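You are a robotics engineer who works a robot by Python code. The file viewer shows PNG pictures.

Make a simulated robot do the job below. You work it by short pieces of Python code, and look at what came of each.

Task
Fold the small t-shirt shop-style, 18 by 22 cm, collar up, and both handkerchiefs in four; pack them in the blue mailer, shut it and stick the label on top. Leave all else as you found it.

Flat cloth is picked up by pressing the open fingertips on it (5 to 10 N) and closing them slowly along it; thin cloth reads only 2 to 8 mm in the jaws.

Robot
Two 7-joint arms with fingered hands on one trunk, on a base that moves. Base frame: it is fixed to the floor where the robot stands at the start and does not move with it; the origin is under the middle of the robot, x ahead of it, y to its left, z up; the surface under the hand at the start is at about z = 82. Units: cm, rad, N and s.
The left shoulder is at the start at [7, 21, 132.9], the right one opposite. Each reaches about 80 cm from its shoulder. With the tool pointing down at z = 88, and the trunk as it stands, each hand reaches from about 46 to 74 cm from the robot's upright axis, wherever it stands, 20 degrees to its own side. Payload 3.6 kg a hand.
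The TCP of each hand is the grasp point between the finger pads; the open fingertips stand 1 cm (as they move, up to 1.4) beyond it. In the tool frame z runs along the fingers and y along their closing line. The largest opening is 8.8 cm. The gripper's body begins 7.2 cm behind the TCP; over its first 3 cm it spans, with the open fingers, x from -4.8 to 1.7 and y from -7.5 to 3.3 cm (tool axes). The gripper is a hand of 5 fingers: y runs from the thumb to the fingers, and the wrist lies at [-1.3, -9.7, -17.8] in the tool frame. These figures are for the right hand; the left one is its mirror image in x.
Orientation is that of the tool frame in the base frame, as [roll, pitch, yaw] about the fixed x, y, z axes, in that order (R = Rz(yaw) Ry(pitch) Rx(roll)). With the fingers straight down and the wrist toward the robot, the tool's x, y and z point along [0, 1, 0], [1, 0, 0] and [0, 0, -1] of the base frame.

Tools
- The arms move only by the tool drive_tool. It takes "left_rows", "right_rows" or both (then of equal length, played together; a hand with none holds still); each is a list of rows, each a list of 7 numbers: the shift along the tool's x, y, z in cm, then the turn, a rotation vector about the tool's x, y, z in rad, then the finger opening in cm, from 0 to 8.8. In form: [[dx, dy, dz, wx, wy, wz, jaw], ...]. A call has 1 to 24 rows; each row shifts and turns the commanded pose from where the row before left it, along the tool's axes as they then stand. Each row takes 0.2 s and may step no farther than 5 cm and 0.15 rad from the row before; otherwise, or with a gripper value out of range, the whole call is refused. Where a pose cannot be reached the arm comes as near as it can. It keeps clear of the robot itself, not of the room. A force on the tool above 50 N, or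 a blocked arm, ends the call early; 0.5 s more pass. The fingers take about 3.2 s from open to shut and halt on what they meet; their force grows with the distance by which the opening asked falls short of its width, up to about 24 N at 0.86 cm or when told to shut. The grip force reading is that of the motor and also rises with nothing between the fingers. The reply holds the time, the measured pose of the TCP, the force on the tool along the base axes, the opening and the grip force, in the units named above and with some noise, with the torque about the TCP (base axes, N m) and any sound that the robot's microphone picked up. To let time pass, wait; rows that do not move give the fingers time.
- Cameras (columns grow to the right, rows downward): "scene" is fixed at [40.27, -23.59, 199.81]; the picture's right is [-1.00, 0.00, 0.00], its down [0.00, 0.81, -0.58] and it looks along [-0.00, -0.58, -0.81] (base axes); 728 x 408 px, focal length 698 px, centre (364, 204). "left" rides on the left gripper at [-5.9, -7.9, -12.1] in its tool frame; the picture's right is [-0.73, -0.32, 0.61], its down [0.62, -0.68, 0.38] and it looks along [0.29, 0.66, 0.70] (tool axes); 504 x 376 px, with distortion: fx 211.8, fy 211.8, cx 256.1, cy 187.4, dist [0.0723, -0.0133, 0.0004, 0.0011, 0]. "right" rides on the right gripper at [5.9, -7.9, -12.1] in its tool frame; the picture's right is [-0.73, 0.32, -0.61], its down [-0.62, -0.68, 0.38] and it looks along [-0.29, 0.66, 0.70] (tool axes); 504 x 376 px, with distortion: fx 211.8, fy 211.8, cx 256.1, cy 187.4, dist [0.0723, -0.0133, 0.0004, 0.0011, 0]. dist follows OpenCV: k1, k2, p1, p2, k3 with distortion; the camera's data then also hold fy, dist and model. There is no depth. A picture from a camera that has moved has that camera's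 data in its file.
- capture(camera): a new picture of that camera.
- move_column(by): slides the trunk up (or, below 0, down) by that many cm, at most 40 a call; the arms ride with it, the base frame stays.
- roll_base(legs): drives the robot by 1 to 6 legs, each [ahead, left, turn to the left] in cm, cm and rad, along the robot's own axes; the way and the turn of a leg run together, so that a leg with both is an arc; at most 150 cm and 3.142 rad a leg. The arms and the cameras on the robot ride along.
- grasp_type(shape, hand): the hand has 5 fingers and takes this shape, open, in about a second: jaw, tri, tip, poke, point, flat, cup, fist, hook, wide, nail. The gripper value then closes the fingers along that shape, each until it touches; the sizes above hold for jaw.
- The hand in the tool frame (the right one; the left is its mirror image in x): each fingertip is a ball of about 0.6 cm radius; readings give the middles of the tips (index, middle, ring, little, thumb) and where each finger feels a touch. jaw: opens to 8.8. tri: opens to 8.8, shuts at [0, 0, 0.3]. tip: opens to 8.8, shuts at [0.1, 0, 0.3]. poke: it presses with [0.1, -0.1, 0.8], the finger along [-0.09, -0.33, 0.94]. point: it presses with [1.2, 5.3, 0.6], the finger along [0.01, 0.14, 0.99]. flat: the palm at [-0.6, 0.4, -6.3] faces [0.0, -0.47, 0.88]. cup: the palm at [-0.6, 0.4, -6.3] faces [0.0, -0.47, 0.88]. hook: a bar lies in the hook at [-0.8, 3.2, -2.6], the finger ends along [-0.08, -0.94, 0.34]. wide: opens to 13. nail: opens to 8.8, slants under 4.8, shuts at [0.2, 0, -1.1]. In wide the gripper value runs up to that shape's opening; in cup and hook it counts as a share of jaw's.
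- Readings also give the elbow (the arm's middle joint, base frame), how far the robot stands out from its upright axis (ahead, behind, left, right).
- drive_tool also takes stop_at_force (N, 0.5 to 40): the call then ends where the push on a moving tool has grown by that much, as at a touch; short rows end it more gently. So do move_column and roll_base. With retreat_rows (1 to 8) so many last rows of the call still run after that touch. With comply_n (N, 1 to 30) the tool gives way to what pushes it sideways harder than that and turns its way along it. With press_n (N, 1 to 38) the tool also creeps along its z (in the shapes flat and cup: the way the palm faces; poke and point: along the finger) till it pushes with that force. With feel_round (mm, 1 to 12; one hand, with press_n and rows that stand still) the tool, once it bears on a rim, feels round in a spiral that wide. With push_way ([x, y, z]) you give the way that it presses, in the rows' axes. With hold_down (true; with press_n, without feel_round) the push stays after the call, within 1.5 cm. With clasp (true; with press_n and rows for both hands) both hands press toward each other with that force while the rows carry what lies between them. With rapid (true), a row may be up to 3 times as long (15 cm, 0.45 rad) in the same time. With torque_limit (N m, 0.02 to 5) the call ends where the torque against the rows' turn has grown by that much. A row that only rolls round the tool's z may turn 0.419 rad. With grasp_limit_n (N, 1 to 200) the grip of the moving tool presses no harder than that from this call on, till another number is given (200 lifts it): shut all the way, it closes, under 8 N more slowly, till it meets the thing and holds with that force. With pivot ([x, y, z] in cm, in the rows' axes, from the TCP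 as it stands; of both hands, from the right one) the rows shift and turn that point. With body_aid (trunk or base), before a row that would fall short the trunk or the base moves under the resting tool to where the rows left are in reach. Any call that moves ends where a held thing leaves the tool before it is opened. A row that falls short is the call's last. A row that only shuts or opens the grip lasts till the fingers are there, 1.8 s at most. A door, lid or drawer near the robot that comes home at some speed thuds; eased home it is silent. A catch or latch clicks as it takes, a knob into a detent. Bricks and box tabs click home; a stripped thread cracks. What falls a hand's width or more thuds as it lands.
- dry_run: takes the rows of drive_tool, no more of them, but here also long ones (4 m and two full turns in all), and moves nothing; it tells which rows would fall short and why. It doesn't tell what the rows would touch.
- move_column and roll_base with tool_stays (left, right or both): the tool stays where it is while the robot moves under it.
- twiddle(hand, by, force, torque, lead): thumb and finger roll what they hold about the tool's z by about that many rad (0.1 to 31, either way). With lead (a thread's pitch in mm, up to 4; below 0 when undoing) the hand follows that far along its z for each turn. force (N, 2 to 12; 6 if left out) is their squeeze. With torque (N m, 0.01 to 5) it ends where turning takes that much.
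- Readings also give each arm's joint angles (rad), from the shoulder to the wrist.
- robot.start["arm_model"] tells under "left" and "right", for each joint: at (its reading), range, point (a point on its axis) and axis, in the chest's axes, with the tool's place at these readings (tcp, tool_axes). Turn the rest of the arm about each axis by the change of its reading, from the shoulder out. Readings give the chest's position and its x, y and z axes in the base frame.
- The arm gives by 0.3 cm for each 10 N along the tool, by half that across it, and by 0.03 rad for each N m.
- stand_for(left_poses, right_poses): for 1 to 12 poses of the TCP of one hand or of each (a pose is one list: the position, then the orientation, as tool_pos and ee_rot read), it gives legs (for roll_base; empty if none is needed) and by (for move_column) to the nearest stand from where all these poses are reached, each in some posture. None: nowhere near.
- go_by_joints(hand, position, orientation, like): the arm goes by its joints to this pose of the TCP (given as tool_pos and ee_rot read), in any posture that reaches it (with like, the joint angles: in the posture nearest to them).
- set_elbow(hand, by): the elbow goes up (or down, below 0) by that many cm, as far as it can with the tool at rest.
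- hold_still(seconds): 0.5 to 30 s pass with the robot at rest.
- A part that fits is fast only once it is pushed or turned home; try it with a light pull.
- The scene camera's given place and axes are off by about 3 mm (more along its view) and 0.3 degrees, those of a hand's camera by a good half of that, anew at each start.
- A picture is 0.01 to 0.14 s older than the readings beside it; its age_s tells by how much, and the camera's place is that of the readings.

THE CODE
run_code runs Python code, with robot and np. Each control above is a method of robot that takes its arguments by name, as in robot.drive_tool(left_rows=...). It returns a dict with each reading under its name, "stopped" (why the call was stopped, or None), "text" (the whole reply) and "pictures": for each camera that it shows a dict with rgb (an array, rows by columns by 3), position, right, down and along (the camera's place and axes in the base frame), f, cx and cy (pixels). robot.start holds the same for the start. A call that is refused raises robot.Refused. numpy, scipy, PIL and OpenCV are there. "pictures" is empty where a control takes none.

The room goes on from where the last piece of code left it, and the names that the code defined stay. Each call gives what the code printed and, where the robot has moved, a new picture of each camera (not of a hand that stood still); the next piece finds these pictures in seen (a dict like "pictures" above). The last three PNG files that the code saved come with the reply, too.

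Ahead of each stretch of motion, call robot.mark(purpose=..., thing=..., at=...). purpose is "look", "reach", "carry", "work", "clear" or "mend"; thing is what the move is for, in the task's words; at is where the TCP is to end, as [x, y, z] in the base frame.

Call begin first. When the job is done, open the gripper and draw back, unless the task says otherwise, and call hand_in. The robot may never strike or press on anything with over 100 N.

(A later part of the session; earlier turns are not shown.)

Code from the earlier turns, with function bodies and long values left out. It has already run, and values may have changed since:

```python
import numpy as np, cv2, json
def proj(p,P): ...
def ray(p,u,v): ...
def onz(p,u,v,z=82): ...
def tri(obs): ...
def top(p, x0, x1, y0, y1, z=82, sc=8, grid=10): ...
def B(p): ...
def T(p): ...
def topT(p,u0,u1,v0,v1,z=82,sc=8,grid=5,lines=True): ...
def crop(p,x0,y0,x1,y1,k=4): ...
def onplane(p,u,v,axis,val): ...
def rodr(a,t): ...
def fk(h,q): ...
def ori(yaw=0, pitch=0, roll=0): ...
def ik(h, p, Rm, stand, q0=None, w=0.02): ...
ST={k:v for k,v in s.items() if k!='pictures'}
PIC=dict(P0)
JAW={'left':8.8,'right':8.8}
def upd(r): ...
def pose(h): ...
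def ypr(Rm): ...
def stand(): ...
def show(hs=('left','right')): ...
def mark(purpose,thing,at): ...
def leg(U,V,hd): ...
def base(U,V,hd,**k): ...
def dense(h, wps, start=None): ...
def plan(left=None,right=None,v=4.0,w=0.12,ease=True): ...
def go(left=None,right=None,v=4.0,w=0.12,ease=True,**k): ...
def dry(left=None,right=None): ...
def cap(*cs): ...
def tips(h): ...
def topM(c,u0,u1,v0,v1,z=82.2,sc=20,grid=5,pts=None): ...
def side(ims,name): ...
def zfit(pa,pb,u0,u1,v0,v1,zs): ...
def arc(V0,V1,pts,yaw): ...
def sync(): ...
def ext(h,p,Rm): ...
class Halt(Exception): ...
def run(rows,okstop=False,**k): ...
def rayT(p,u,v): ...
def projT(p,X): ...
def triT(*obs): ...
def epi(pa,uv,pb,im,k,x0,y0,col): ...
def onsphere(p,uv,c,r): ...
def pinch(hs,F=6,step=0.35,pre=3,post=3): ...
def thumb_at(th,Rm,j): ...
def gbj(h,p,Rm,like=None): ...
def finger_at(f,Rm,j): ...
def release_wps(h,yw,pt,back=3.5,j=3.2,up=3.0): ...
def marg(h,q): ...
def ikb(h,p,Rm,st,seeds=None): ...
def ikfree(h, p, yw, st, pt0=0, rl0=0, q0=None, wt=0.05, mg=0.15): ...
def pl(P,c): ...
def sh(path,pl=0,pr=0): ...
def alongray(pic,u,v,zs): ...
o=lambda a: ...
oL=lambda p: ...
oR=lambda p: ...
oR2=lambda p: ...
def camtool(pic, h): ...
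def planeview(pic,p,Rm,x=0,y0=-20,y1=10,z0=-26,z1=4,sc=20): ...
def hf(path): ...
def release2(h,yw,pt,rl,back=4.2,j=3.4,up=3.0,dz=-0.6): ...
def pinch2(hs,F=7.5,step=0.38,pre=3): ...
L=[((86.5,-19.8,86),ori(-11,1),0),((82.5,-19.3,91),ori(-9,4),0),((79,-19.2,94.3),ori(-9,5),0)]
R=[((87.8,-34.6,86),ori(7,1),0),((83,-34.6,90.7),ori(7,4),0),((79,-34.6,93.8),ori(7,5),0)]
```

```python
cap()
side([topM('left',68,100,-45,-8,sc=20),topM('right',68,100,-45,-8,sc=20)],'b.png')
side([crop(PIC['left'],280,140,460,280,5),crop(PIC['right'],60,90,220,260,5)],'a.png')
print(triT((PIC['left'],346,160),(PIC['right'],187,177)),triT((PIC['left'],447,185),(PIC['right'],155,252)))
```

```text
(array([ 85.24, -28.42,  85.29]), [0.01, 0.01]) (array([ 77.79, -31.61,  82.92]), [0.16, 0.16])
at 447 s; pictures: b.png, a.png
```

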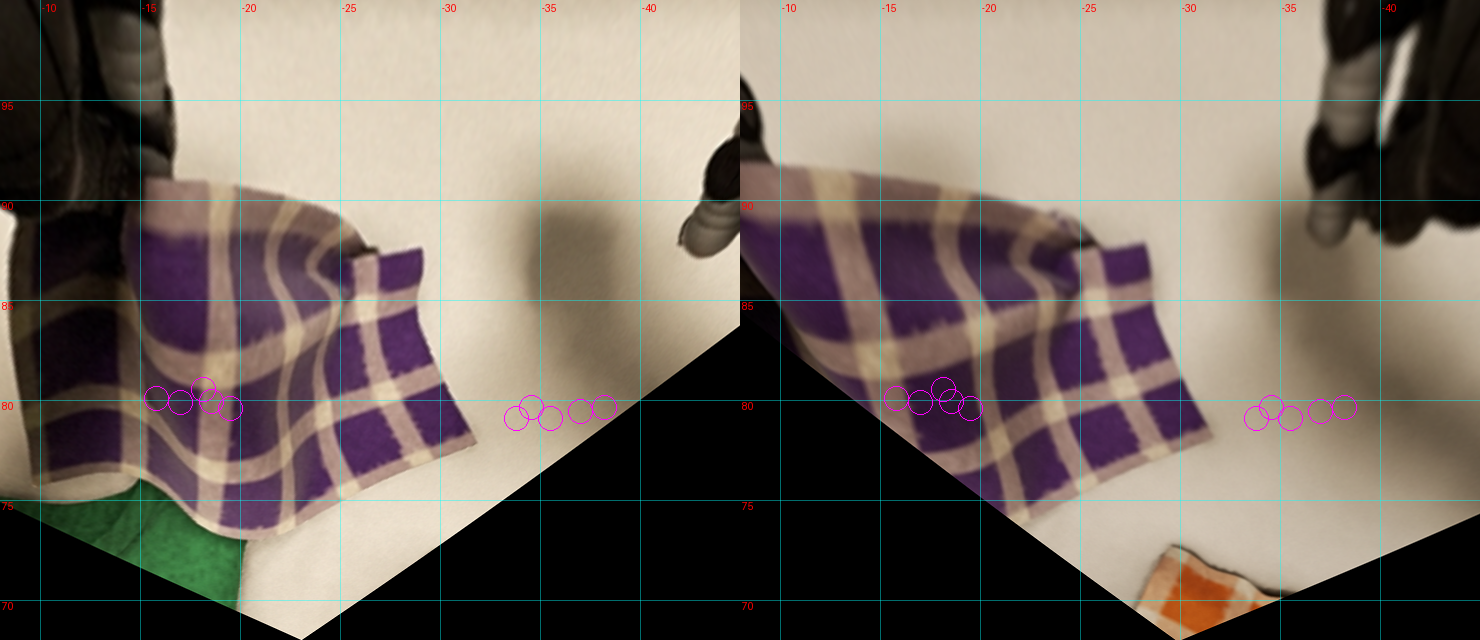

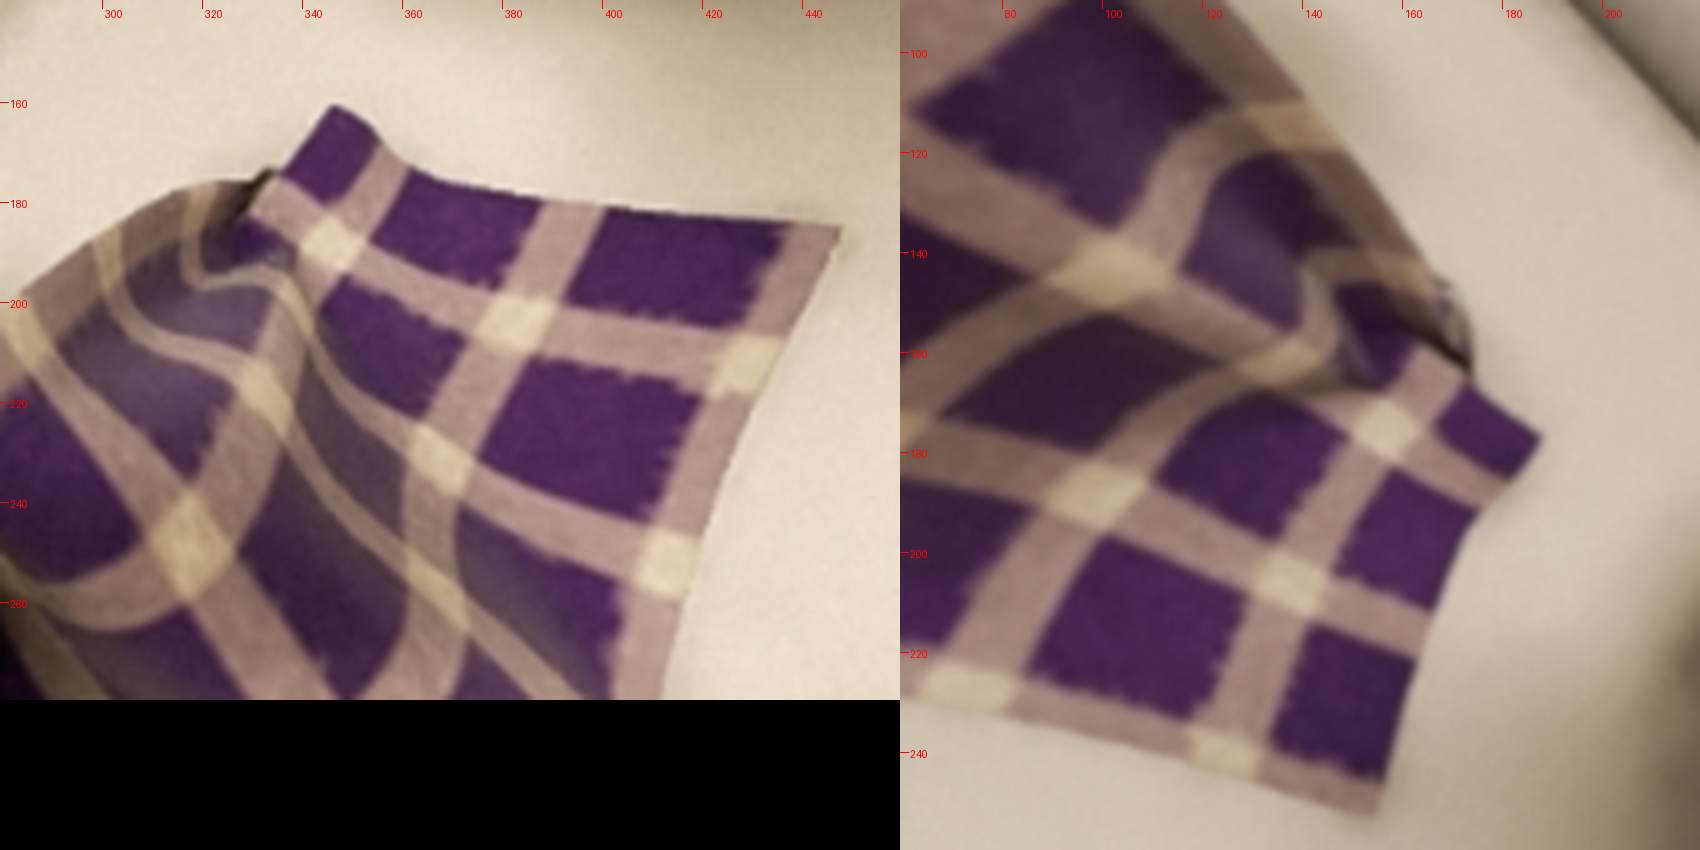

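```python
mark('mend','purple handkerchief',(85,-26,85))
L=[((82,-15,92),ori(-8,5),0),((84.5,-10.5,88.5),ori(-6,3),0)]
R=[((81,-33,93),ori(7,6),2.5),((84,-31,91),ori(6,4),3.6)]
dry(L,R)
go(L,R,v=2.0,okstop=True);show()
cap('left','right')
side([crop(PIC['left'],200,0,504,376,2),crop(PIC['right'],0,0,304,376,2)],'a.png')
side([topM('left',68,100,-40,-3,sc=20),topM('right',68,100,-40,-3,sc=20)],'b.png')
```

```text
every row is in reach
left fingertips at the last pose, as now bent (base frame): [[72.3, -45.8, 88.3], [73.8, -44.9, 88.1], [73.7, -43.5, 88.4], [74.3, -42.4, 89.5], [73.1, -45.1, 88.9]]
right fingertips at the last pose, as now bent (base frame): [[63.5, -62.8, 90.7], [62.7, -64.5, 90.9], [62.4, -65.8, 91.0], [62.1, -67.1, 92.1], [63.5, -63.8, 91.4]]
left joints allow a turn about the tool's z of: [1.571, -0.524]|right joints allow a turn about the tool's z of: [0.175, -1.92]
t 449.4 stand [ 24.81 -30.79   0.35 125.43] stopped None
left [ 84.42 -10.44  88.49] ypr [-6.   3.1  0.1] F [-0.5 -0.7 -1.1] w 0.18 gf 24.5 elb [ 47.   4. 102.] q [ 0.5   0.5  -0.55  1.58  0.4  -1.12  0.41]
right [ 84.03 -30.9   91.03] ypr [ 5.9  4.1 -0.1] F [-0.3 -0.1  0. ] w 3.41 gf 0.0 elb [ 55. -56. 105.] q [ 0.8   0.23 -1.04  1.48  0.23 -1.28  0.91]
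at 449 s; pictures: scene, right, left, a.png, b.png
```

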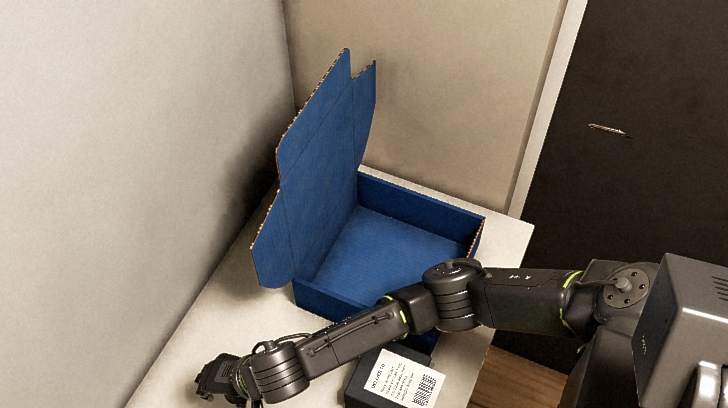

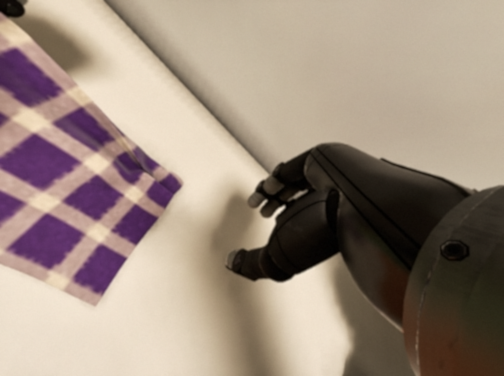

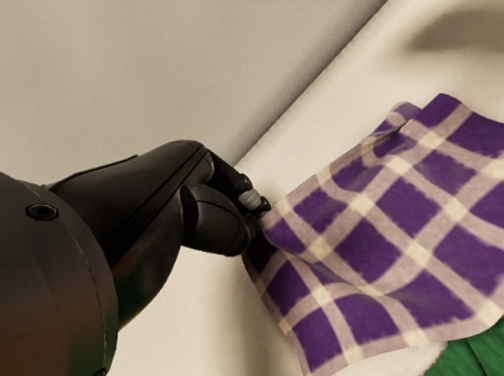

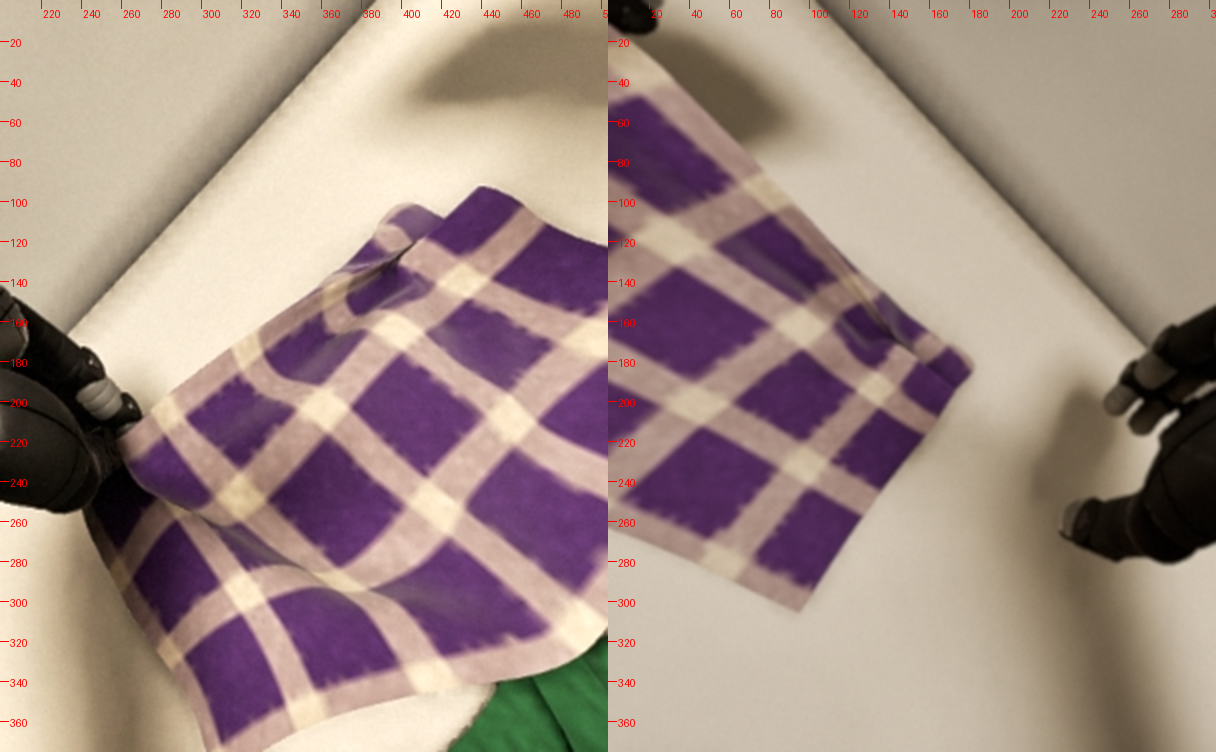

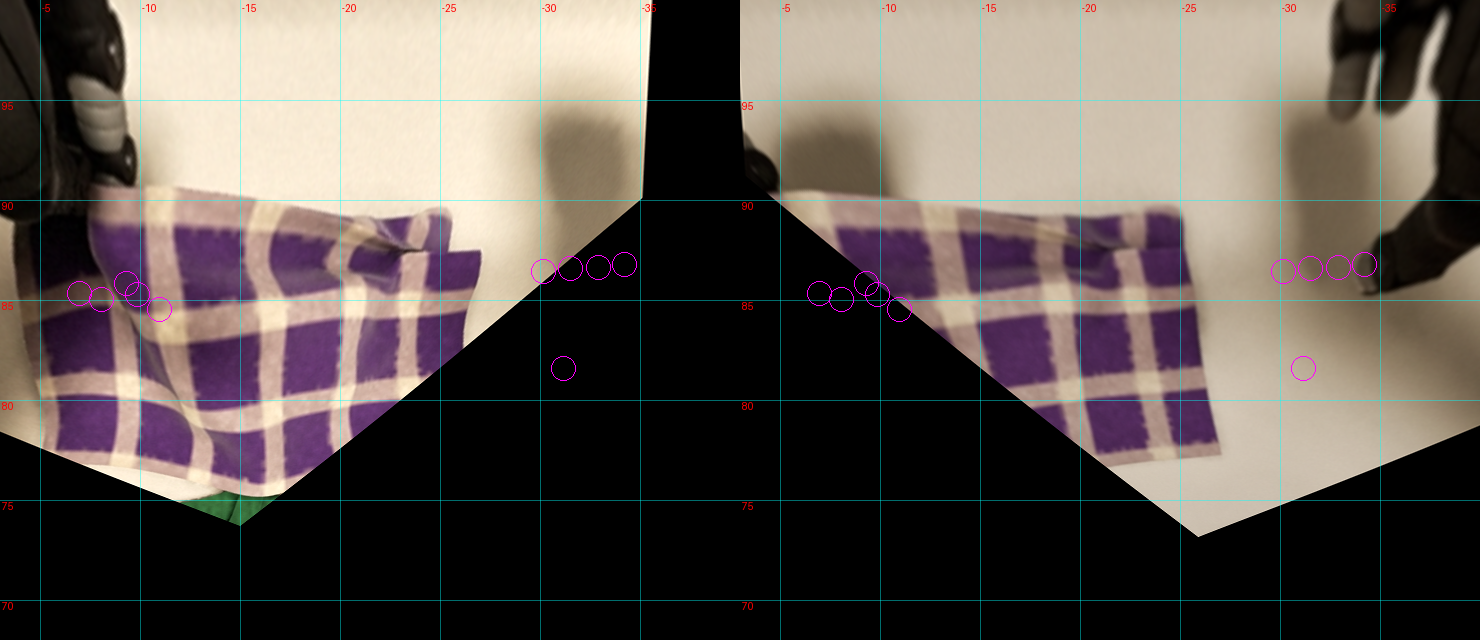

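```python
mark('work','purple handkerchief',(88,-10,83.6))
print(ST['left_fingertips'])
go(left=[((86.5,-10.2,86),ori(-4,1),0),((87.8,-10.0,83.7),ori(-2,-2),0)],v=1.5,okstop=True)
mark('clear','purple handkerchief',(90,-10,88))
go(left=[((87.9,-10.0,83.7),ori(-2,-2),1.3)],v=0.3,okstop=True)
go(left=[((88.6,-10.0,83.8),ori(-2,-2),3.2),((91,-10,84.4),ori(-2,0),3.4),((91,-10,87),ori(-2,2),3.4)],v=[0.25,1,1.5],okstop=True)
show(['left'])
cap('left','right')
side([crop(PIC['left'],200,0,504,376,2),crop(PIC['right'],0,0,304,376,2)],'a.png')
side([topM('left',68,100,-35,2,sc=20),topM('right',68,100,-35,2,sc=20)],'b.png')
```

```text
[[-0.52, 0.15, 0.09], [1.24, 1.25, 0.55], [2.43, 0.34, 0.0], [3.53, 0.58, -0.94], [0.65, 0.83, -0.39]]
left joints allow a turn about the tool's z of: [1.047, -0.873]
left joints allow a turn about the tool's z of: [1.047, -0.873]
left joints allow a turn about the tool's z of: [1.047, -1.396]
t 454.1 stand [ 24.81 -30.79   0.35 125.43] stopped None
left [90.93 -9.97 86.97] ypr [-2.   2.1  0. ] F [-0.4 -1.1 -0.9] w 3.28 gf 0.1 elb [ 52.  -0. 104.] q [ 0.68  0.36 -0.56  1.19  0.38 -1.01  0.35]
at 454 s; pictures: scene, left, a.png, b.png
```

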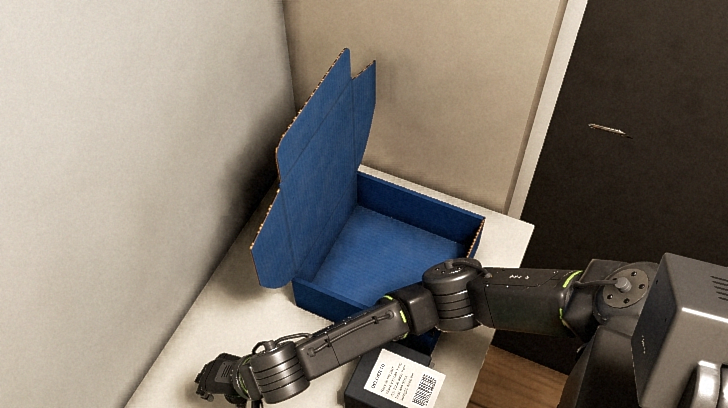

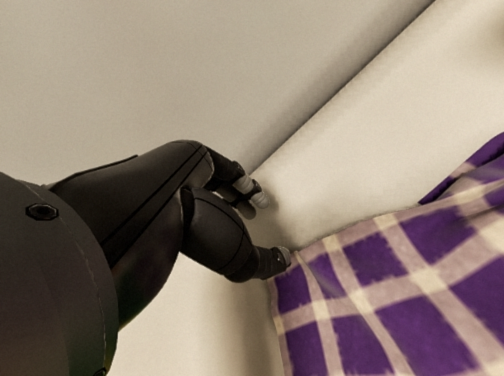

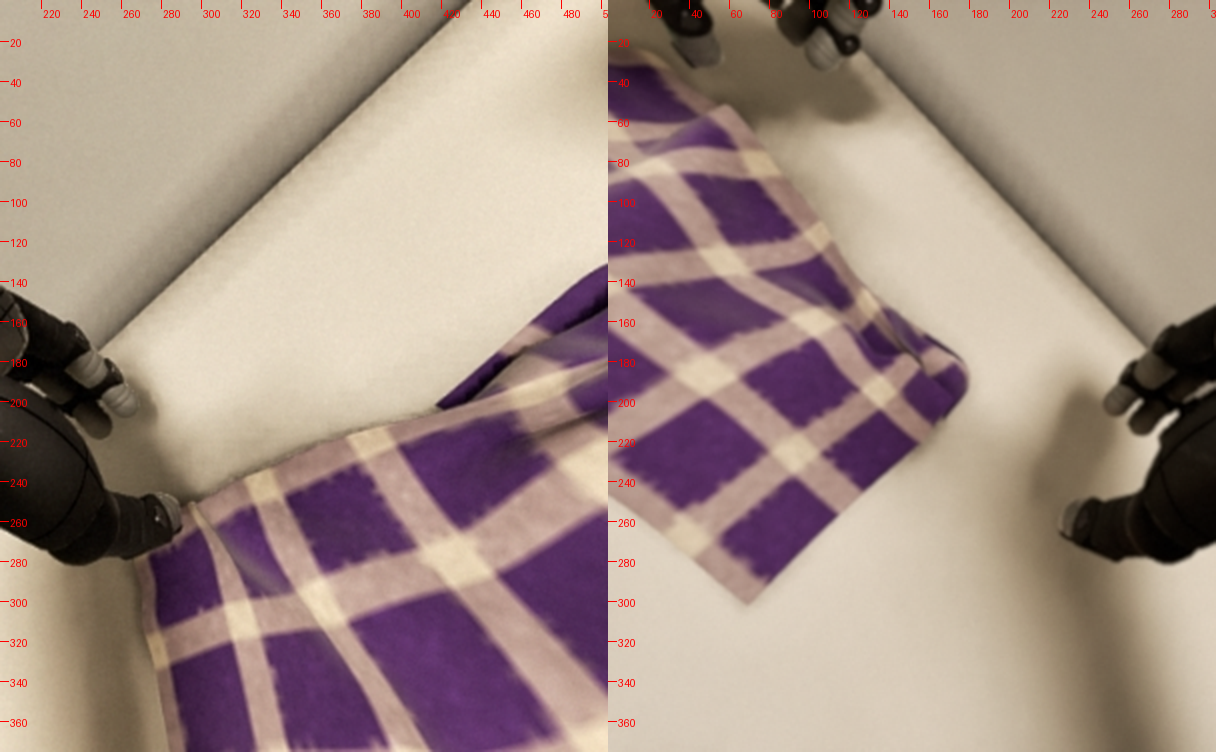

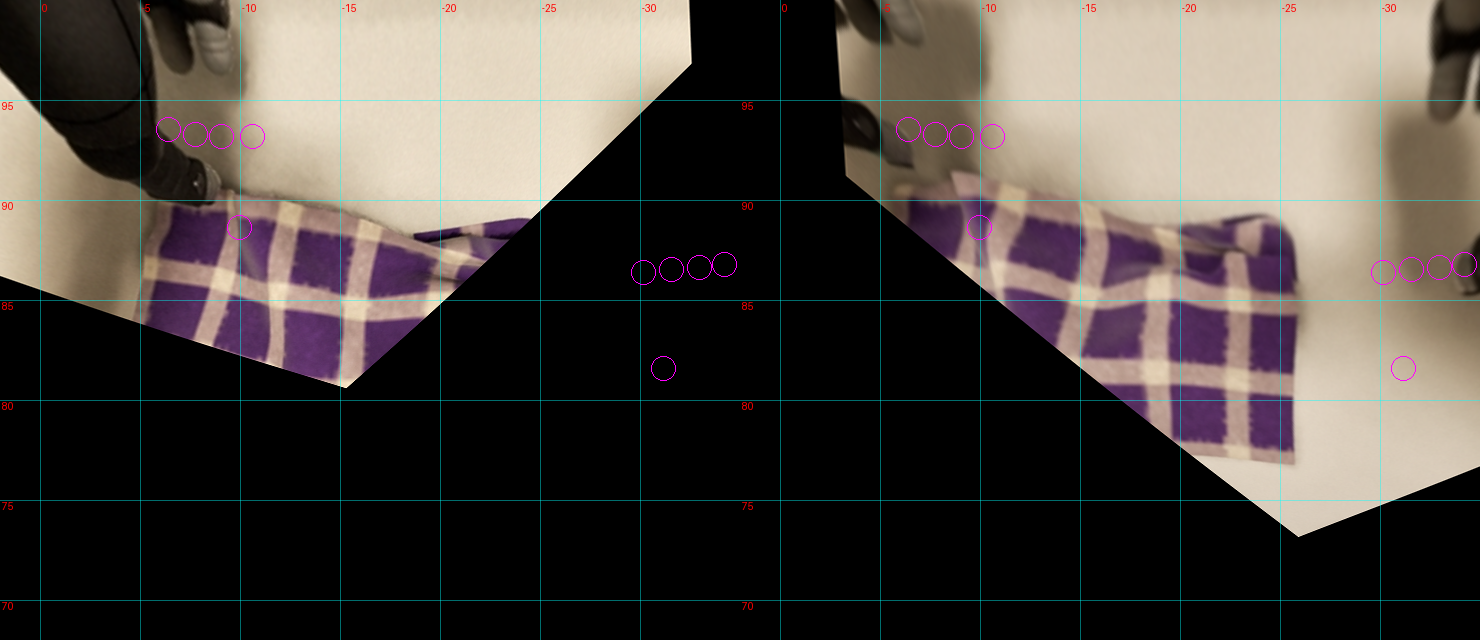

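```python
mark('mend','purple handkerchief',(87.2,-23.0,83.1))
L=[((89.6,-8.3,85.5),ori(-9,1),3.5),((89.1,-8.1,83.45),ori(-10,0.6),3.6)]
R=[((87.0,-24.0,86.5),ori(10,1),4.0),((87.2,-23.1,83.45),ori(10,0.6),4.0)]
dry(L,R)
go(L,R,v=[3.5,1.4]);show()
def pinch(hs,F=6,step=0.35,pre=3,post=3,**k):
    j0=max(JAW[h] for h in hs);n=max(1,int(j0/step))
    rows={h+'_rows':[[0,0,0,0,0,0,JAW[h]]]*pre+[[0,0,0,0,0,0,round(float(j),2)] for j in np.linspace(JAW[h],0,n+1)[1:]]+[[0,0,0,0,0,0,0]]*post for h in hs}
    r=run(rows,press_n=F,okstop=True,**k);show(hs)
    for h in hs: print(ST[h+'_fingertips'])
    return r
r=pinch(['left','right'],F=7,grasp_limit_n=11)
cap('left','right')
side([crop(PIC['left'],100,0,504,376,2),crop(PIC['right'],0,0,404,376,2)],'a.png')
side([topM('left',68,100,-35,2,sc=20),topM('right',68,100,-35,2,sc=20)],'b.png')
```

```text
every row is in reach
left fingertips at the last pose, as now bent (base frame): [[78.9, -46.8, 83.2], [79.7, -45.5, 83.2], [80.5, -44.5, 83.5], [81.4, -43.6, 84.5], [75.4, -43.8, 83.1]]
right fingertips at the last pose, as now bent (base frame): [[71.6, -58.0, 83.1], [71.3, -59.3, 83.2], [70.9, -60.7, 83.5], [70.6, -62.0, 84.5], [66.8, -57.2, 83.1]]
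left joints allow a turn about the tool's z of: [0.873, -1.571]|right joints allow a turn about the tool's z of: [0.524, -0.698]
t 456.7 stand [ 24.81 -30.79   0.35 125.43] stopped None
left [89.15 -8.12 83.41] ypr [-10.    0.7  -0.1] F [ 0.1 -0.5 -0.5] w 3.43 gf 0.1 elb [ 51.   1. 104.] q [ 0.64  0.41 -0.57  1.14  0.56 -0.91  0.13]
right [ 87.17 -23.08  83.48] ypr [10.   0.7  0. ] F [0.2 0.3 0.1] w 3.72 gf 0.0 elb [ 58. -46. 109.] q [ 0.97 -0.09 -1.31  0.8   0.4  -0.9   0.94]
left joints allow a turn about the tool's z of: [0.873, -1.571]|right joints allow a turn about the tool's z of: [0.349, -0.524]
t 462.4 stand [ 24.81 -30.79   0.35 125.44] stopped None
left [89.15 -8.27 82.96] ypr [-10.1   0.9  -0.2] F [-0.4  0.3  6.8] w 0.64 gf 11.2 elb [ 51.   1. 104.] q [ 0.64  0.41 -0.57  1.11  0.56 -0.89  0.12]
right [ 87.18 -23.14  82.94] ypr [10.   1.   0.2] F [ 1.3 -0.3  7.4] w 0.88 gf 10.5 elb [ 57. -46. 109.] q [ 0.96 -0.1  -1.3   0.76  0.39 -0.87  0.93]
[[-0.42, 0.79, 0.29], [1.0, 0.92, 0.13], [2.38, 0.39, -0.01], [3.6, 0.65, -1.0], [-0.06, -0.39, 0.14]]
[[0.46, 0.98, 0.34], [-0.88, 1.08, 0.19], [-2.32, 0.69, 0.09], [-3.57, 0.77, -1.02], [0.09, -0.17, -0.02]]
at 462 s; pictures: scene, right, left, a.png, b.png
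```

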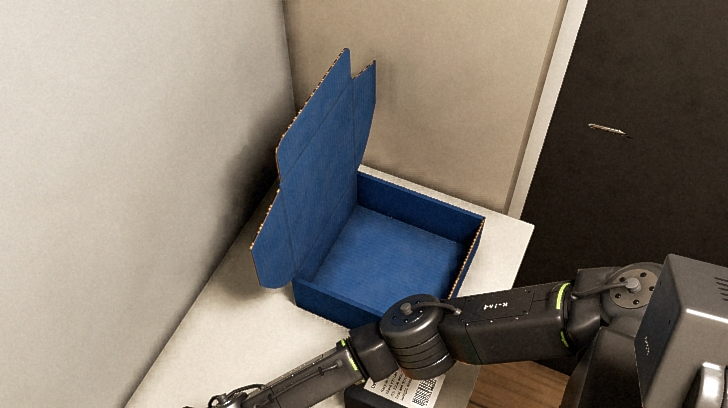

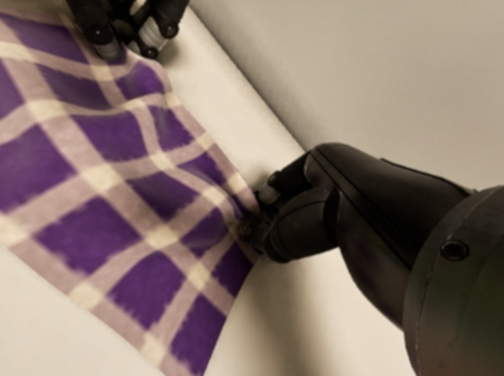

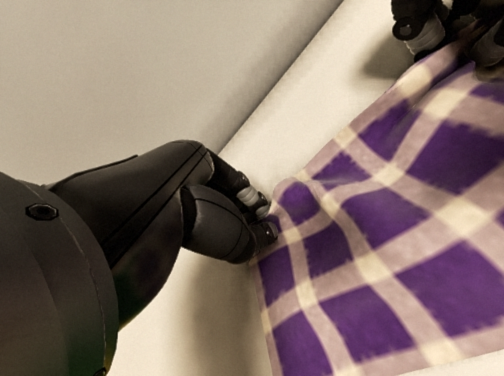

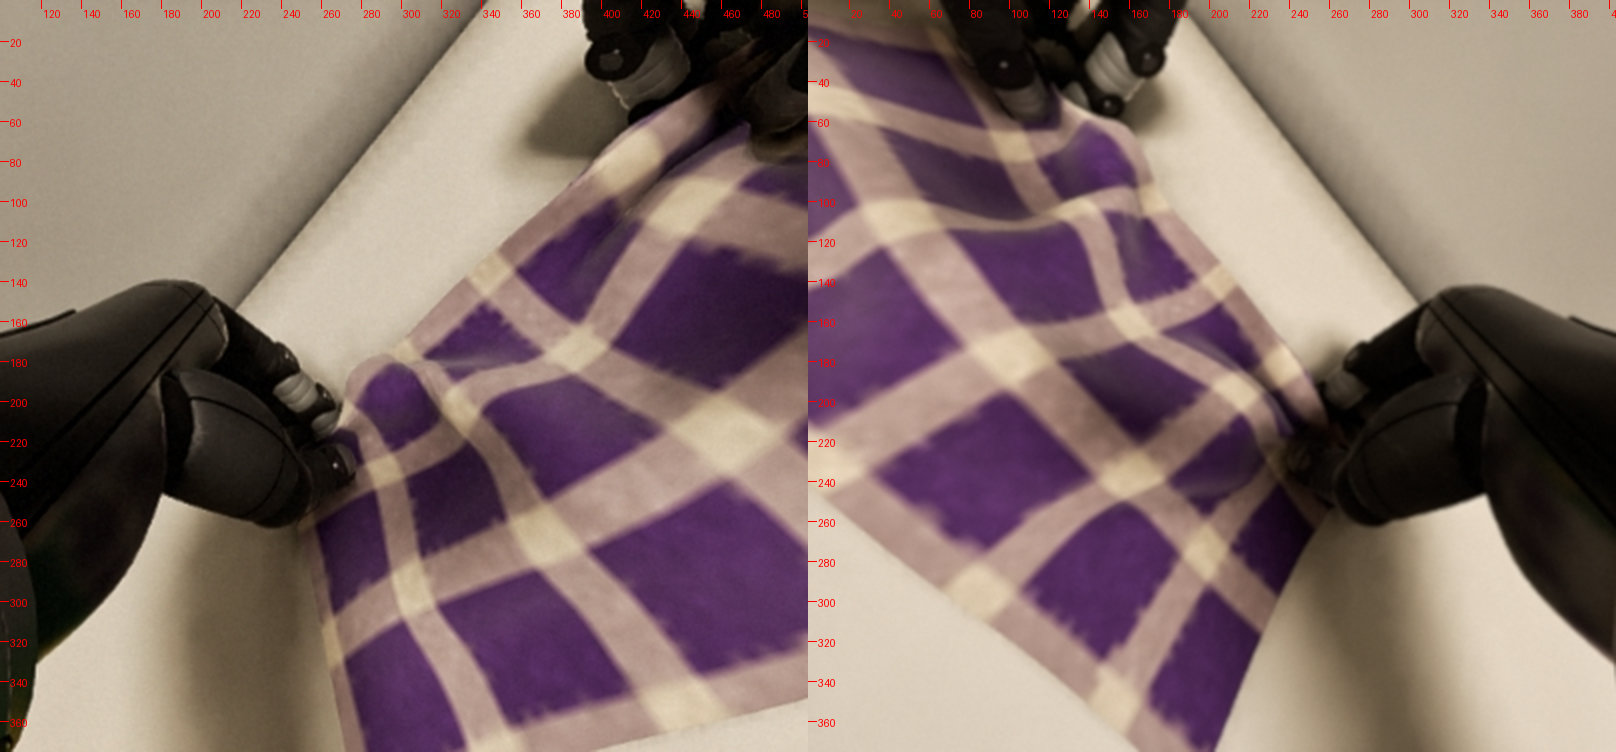

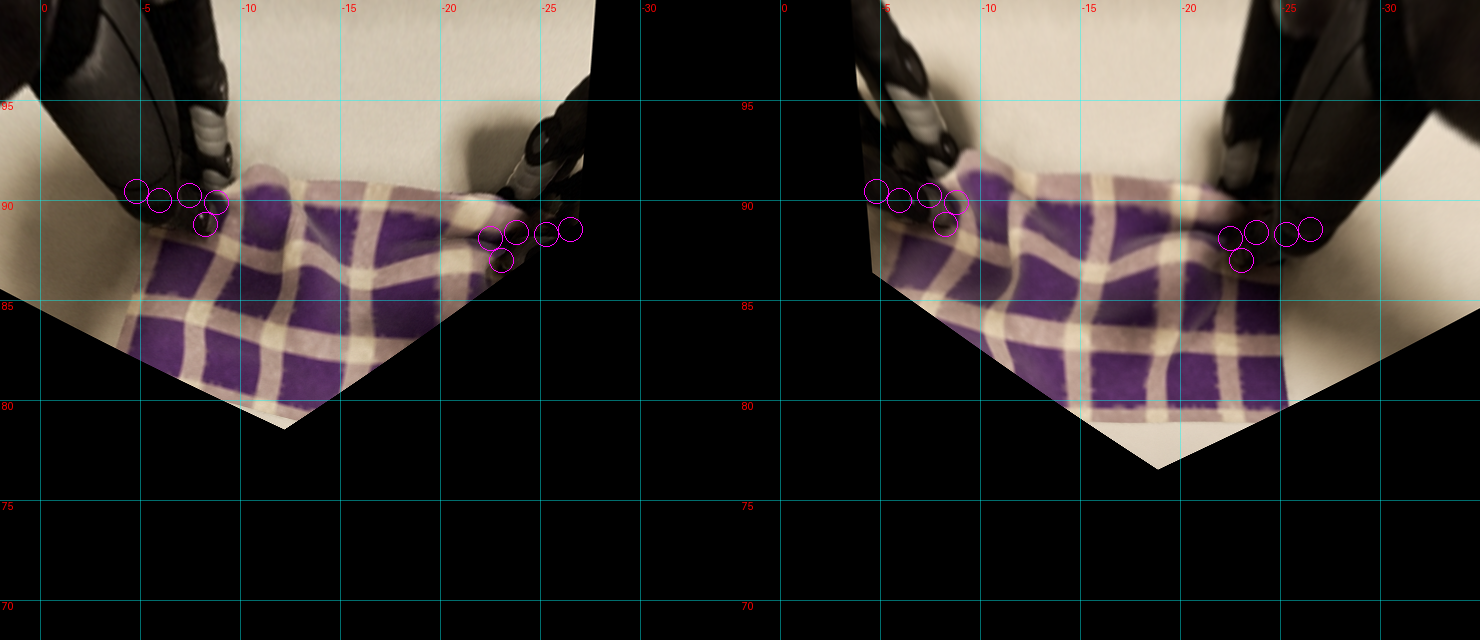

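```python
mark('work','purple handkerchief',(80,-33.5,94))
L=[((88,-7.8,86),ori(-8,1),0),((84,-11,91.5),ori(-7,5),0),((80,-16.3,94.3),ori(-6,8),0)]
R=[((86.8,-24.2,86),ori(8,1),0),((84,-28.3,91.5),ori(6,5),0),((80,-33.7,94.3),ori(5,8),0)]
dry(L,R)
go(L,R,v=[1.6,2.4,2.4]);show()
cap()
side([crop(PIC['left'],100,0,504,376,2),crop(PIC['right'],0,0,404,376,2)],'a.png')
```

```text
every row is in reach
left fingertips at the last pose, as now bent (base frame): [[66.2, -49.3, 93.7], [67.0, -48.2, 93.8], [67.2, -46.8, 93.9], [67.9, -45.7, 94.9], [65.3, -48.4, 93.7]]
right fingertips at the last pose, as now bent (base frame): [[59.4, -64.3, 93.9], [59.1, -65.6, 94.0], [58.1, -66.7, 94.0], [57.7, -68.0, 95.1], [58.2, -64.2, 94.0]]
left joints allow a turn about the tool's z of: [2.618, -0.175]|right joints allow a turn about the tool's z of: [0.175, -2.443]
t 465.6 stand [ 24.81 -30.79   0.35 125.36] stopped None
left [ 80.04 -16.26  93.88] ypr [-6.3  7.5  0.2] F [ 0.4 -0.3 -0.7] w 0.51 gf 11.0 elb [ 46.   3. 101.] q [ 0.43  0.47 -0.56  1.91  0.25 -1.32  0.56]
right [ 80.04 -33.66  94.04] ypr [ 5.1  7.6 -0.1] F [ 0.2  0.7 -0.1] w 0.84 gf 10.4 elb [ 57. -63. 111.] q [ 1.04  0.47 -1.41  1.79  0.35 -1.32  1.28]
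at 466 s; pictures: scene, right, left, a.png
```

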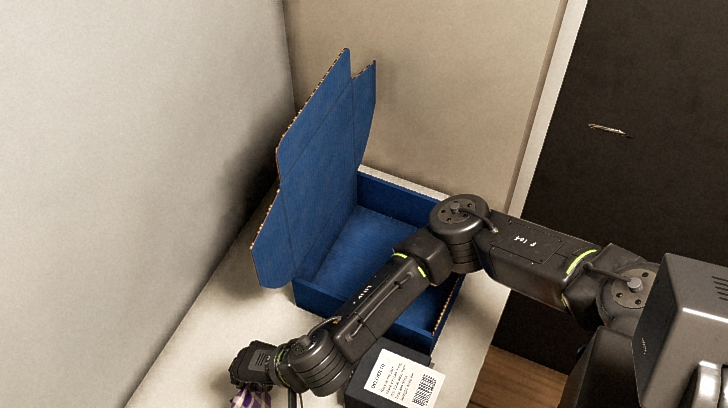

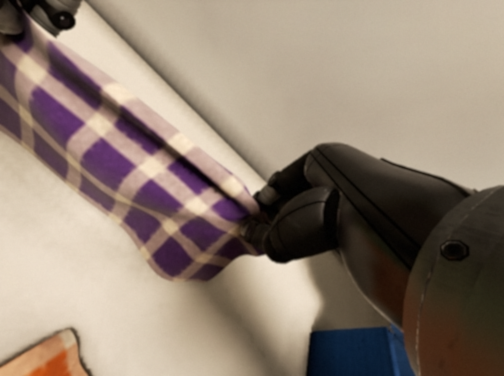

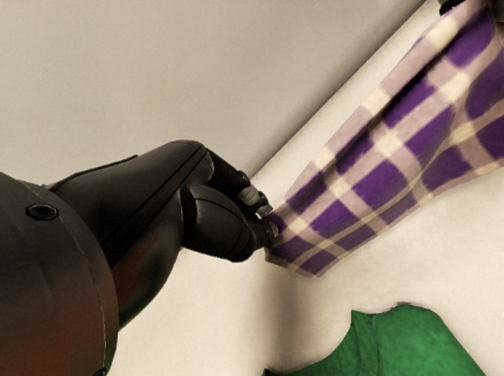

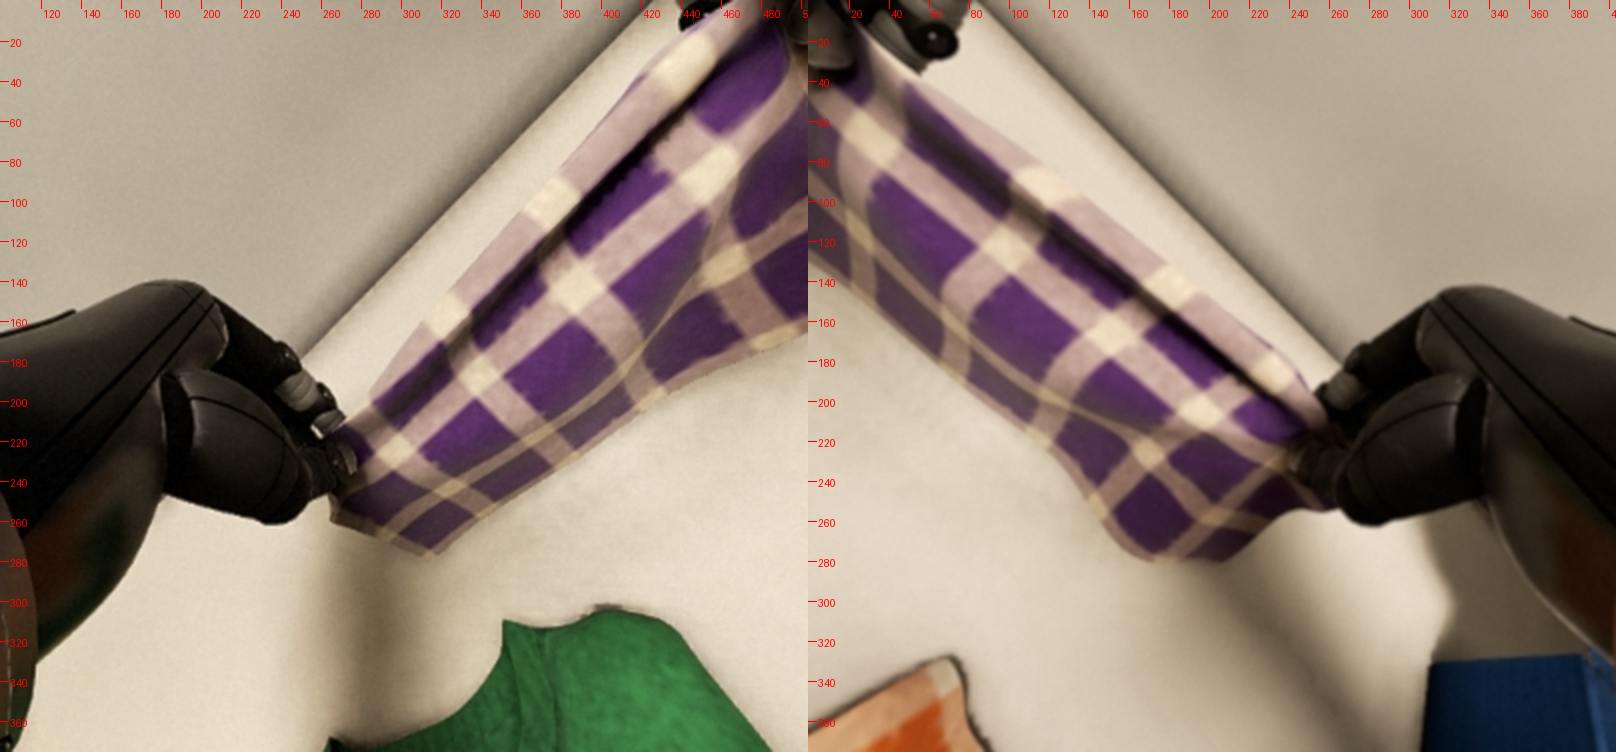

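```python
mark('work','purple handkerchief',(84,-33.7,83.7))
path=[(88,94.3,14),(94,93.5,20),(92.5,91,22),(88,87.2,24),(83.8,83.8,24)]
L=[((u,-16.4,z),ori(-6,p),0) for u,z,p in path];R=[((u,-33.7,z),ori(5,p),0) for u,z,p in path]
dry(L,R)
go(L[:4],R[:4],v=[3.5,3,2.2,2.2]);show()
cap('left','right');a=[crop(PIC['left'],200,0,504,300,2),crop(PIC['right'],0,0,304,300,2)]
go(L[4:],R[4:],v=1.8);show()
cap('left','right')
side(a,'a.png');side([crop(PIC['left'],200,0,504,300,2),crop(PIC['right'],0,0,304,300,2)],'c.png')
side([topM('left',70,103,-45,-8,sc=18),topM('right',70,103,-45,-8,sc=18)],'b.png')
```

```text
every row is in reach
left fingertips at the last pose, as now bent (base frame): [[69.6, -51.2, 83.8], [70.3, -50.0, 83.9], [70.4, -48.5, 83.9], [70.9, -47.2, 84.9], [68.8, -50.3, 83.6]]
right fingertips at the last pose, as now bent (base frame): [[62.8, -65.9, 83.9], [62.4, -67.2, 84.1], [61.5, -68.4, 84.0], [60.7, -69.5, 85.0], [61.6, -65.9, 83.7]]
left joints allow a turn about the tool's z of: [0.698, -0.873]|right joints allow a turn about the tool's z of: [1.047, -2.269]
t 468.4 stand [ 24.81 -30.79   0.35 125.35] stopped None
left [ 88.02 -16.35  87.17] ypr [-5.8 24.  -0.1] F [ 0.  -0.1 -0.5] w 0.51 gf 10.7 elb [45. -1. 99.] q [ 0.39  0.34 -0.55  1.5  -0.04 -0.71  0.6 ]
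right [ 88.04 -33.74  87.21] ypr [ 4.8 23.8  0.1] F [-0.5  0.1  0.3] w 0.84 gf 11.2 elb [ 56. -60. 107.] q [ 0.9   0.35 -1.42  1.38 -0.12 -0.94  1.45]
left joints allow a turn about the tool's z of: [0.873, -0.698]|right joints allow a turn about the tool's z of: [1.047, -2.967]
t 470.1 stand [ 24.81 -30.79   0.35 125.38] stopped None
left [ 83.78 -16.35  83.8 ] ypr [-5.8 24.   0. ] F [-0.7 -1.  -0.5] w 0.51 gf 11.3 elb [41. -1. 98.] q [ 0.24  0.34 -0.52  1.57 -0.14 -0.66  0.65]
right [ 83.8  -33.65  83.76] ypr [ 4.9 23.8  0.1] F [-0.2  0.5  0.7] w 0.84 gf 11.4 elb [ 54. -60. 105.] q [ 0.81  0.38 -1.45  1.45 -0.24 -0.99  1.54]
at 470 s; pictures: scene, right, left, a.png, c.png, b.png
```

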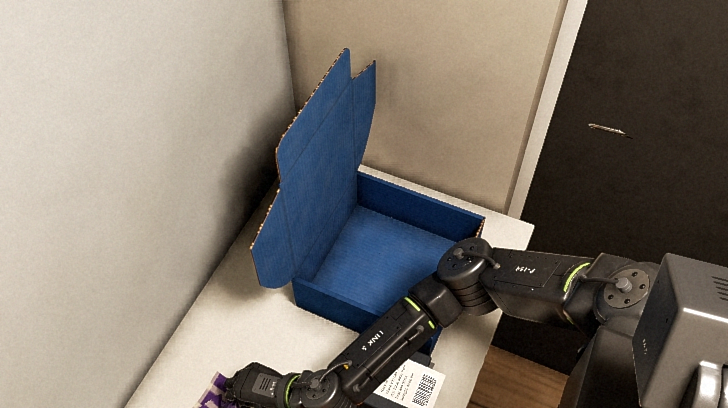

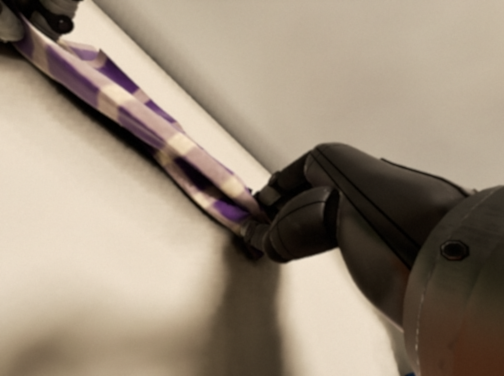

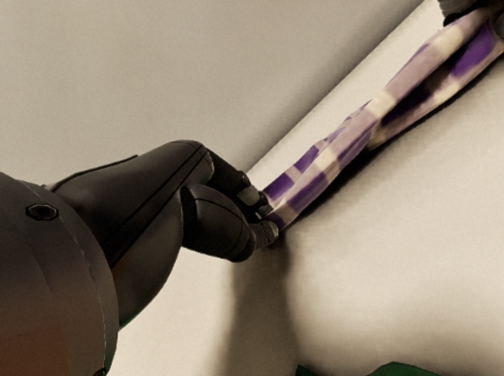

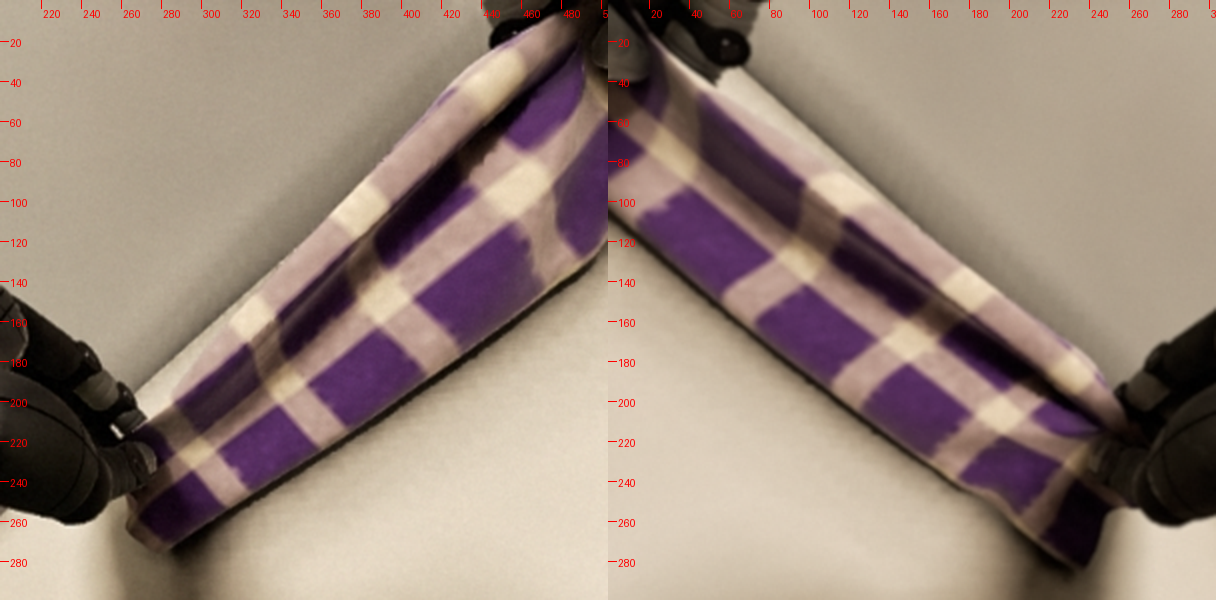

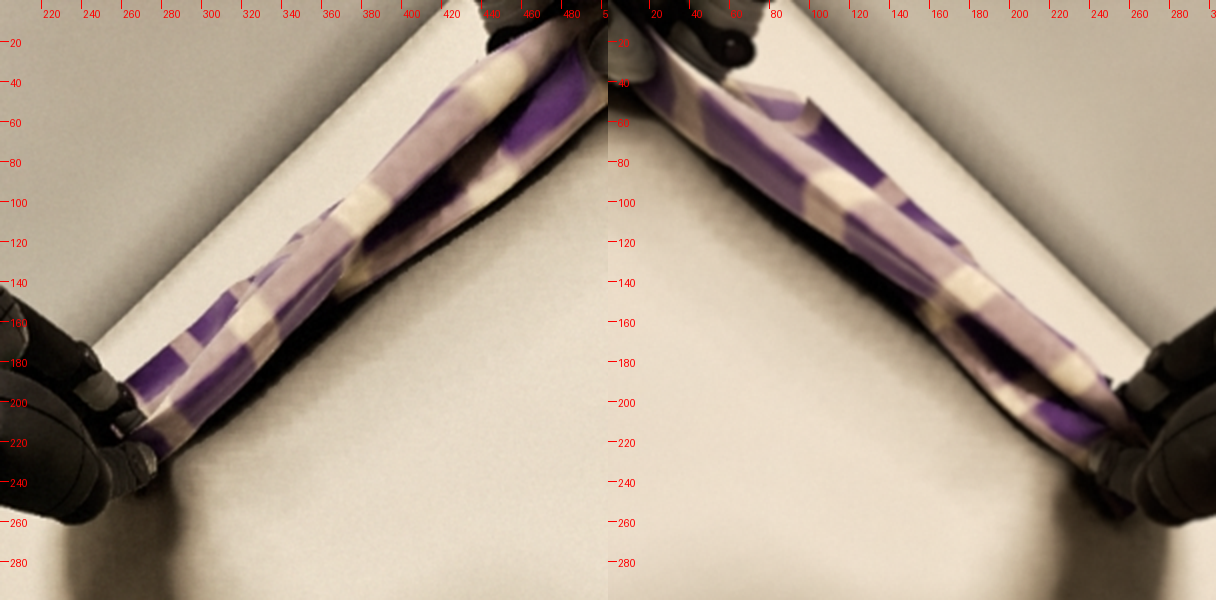

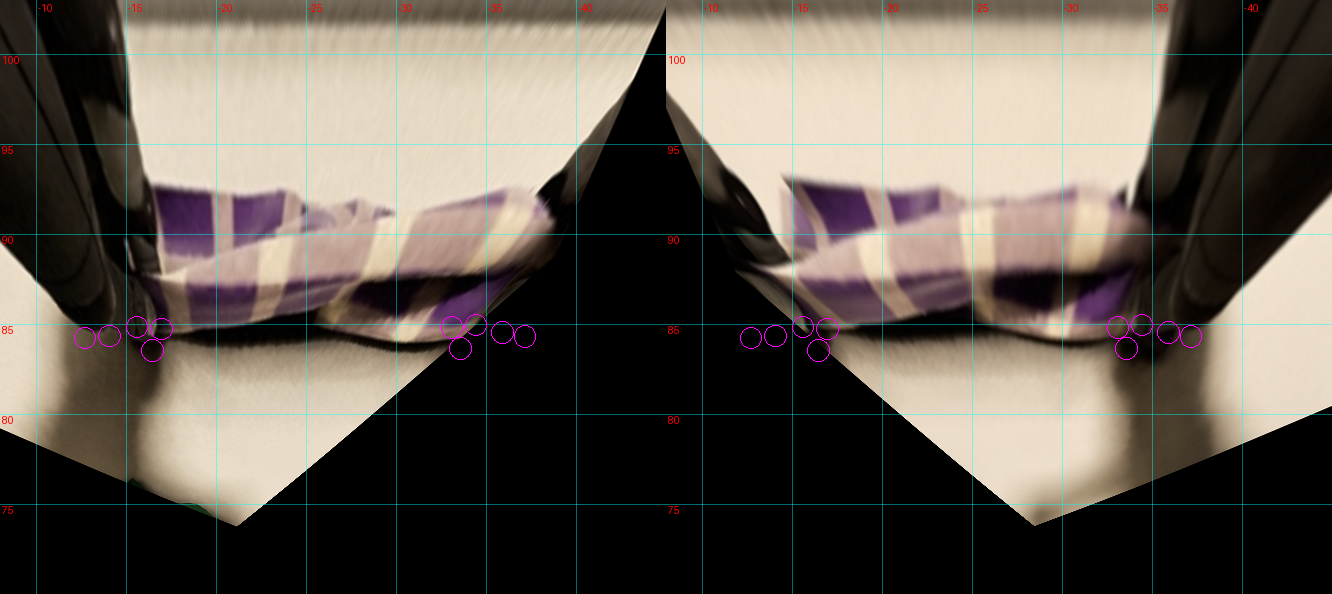

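```python
mark('clear','purple handkerchief',(82,-33.7,88))
WL=release2('left',-6,24,0,back=3.2,j=3.2,up=3.0,dz=-0.25);WR=release2('right',5,24,0,back=3.8,j=3.2,up=3.0,dz=-0.25)
go(WL[:1],WR[:1],v=0.3,okstop=True)
go(WL[1:],WR[1:],v=[0.35,1.2,1.5],okstop=True)
show()
cap()
side([crop(PIC['left'],200,0,504,300,2),crop(PIC['right'],0,0,304,300,2)],'a.png')
side([topM('left',70,103,-45,-8,sc=18),topM('right',70,103,-45,-8,sc=18)],'b.png')
```

```text
left joints allow a turn about the tool's z of: [0.873, -0.698]|right joints allow a turn about the tool's z of: [1.047, -2.793]
left joints allow a turn about the tool's z of: [3.316, -0.873]|right joints allow a turn about the tool's z of: [0.349, -1.047]
t 473.3 stand [ 24.81 -30.79   0.35 125.39] stopped None
left [ 80.85 -16.54  86.8 ] ypr [-6.2 12.3  0.2] F [-1.  -0.7 -0.7] w 3.1 gf 0.0 elb [43.  1. 99.] q [ 0.3   0.41 -0.55  1.75  0.08 -1.02  0.56]
right [ 80.3  -33.48  86.79] ypr [ 4.8 11.9  0. ] F [-0.1  0.4 -0.5] w 3.15 gf 0.0 elb [ 55. -62. 107.] q [ 0.88  0.43 -1.43  1.65  0.1  -1.17  1.35]
at 473 s; pictures: scene, right, left, a.png, b.png
```

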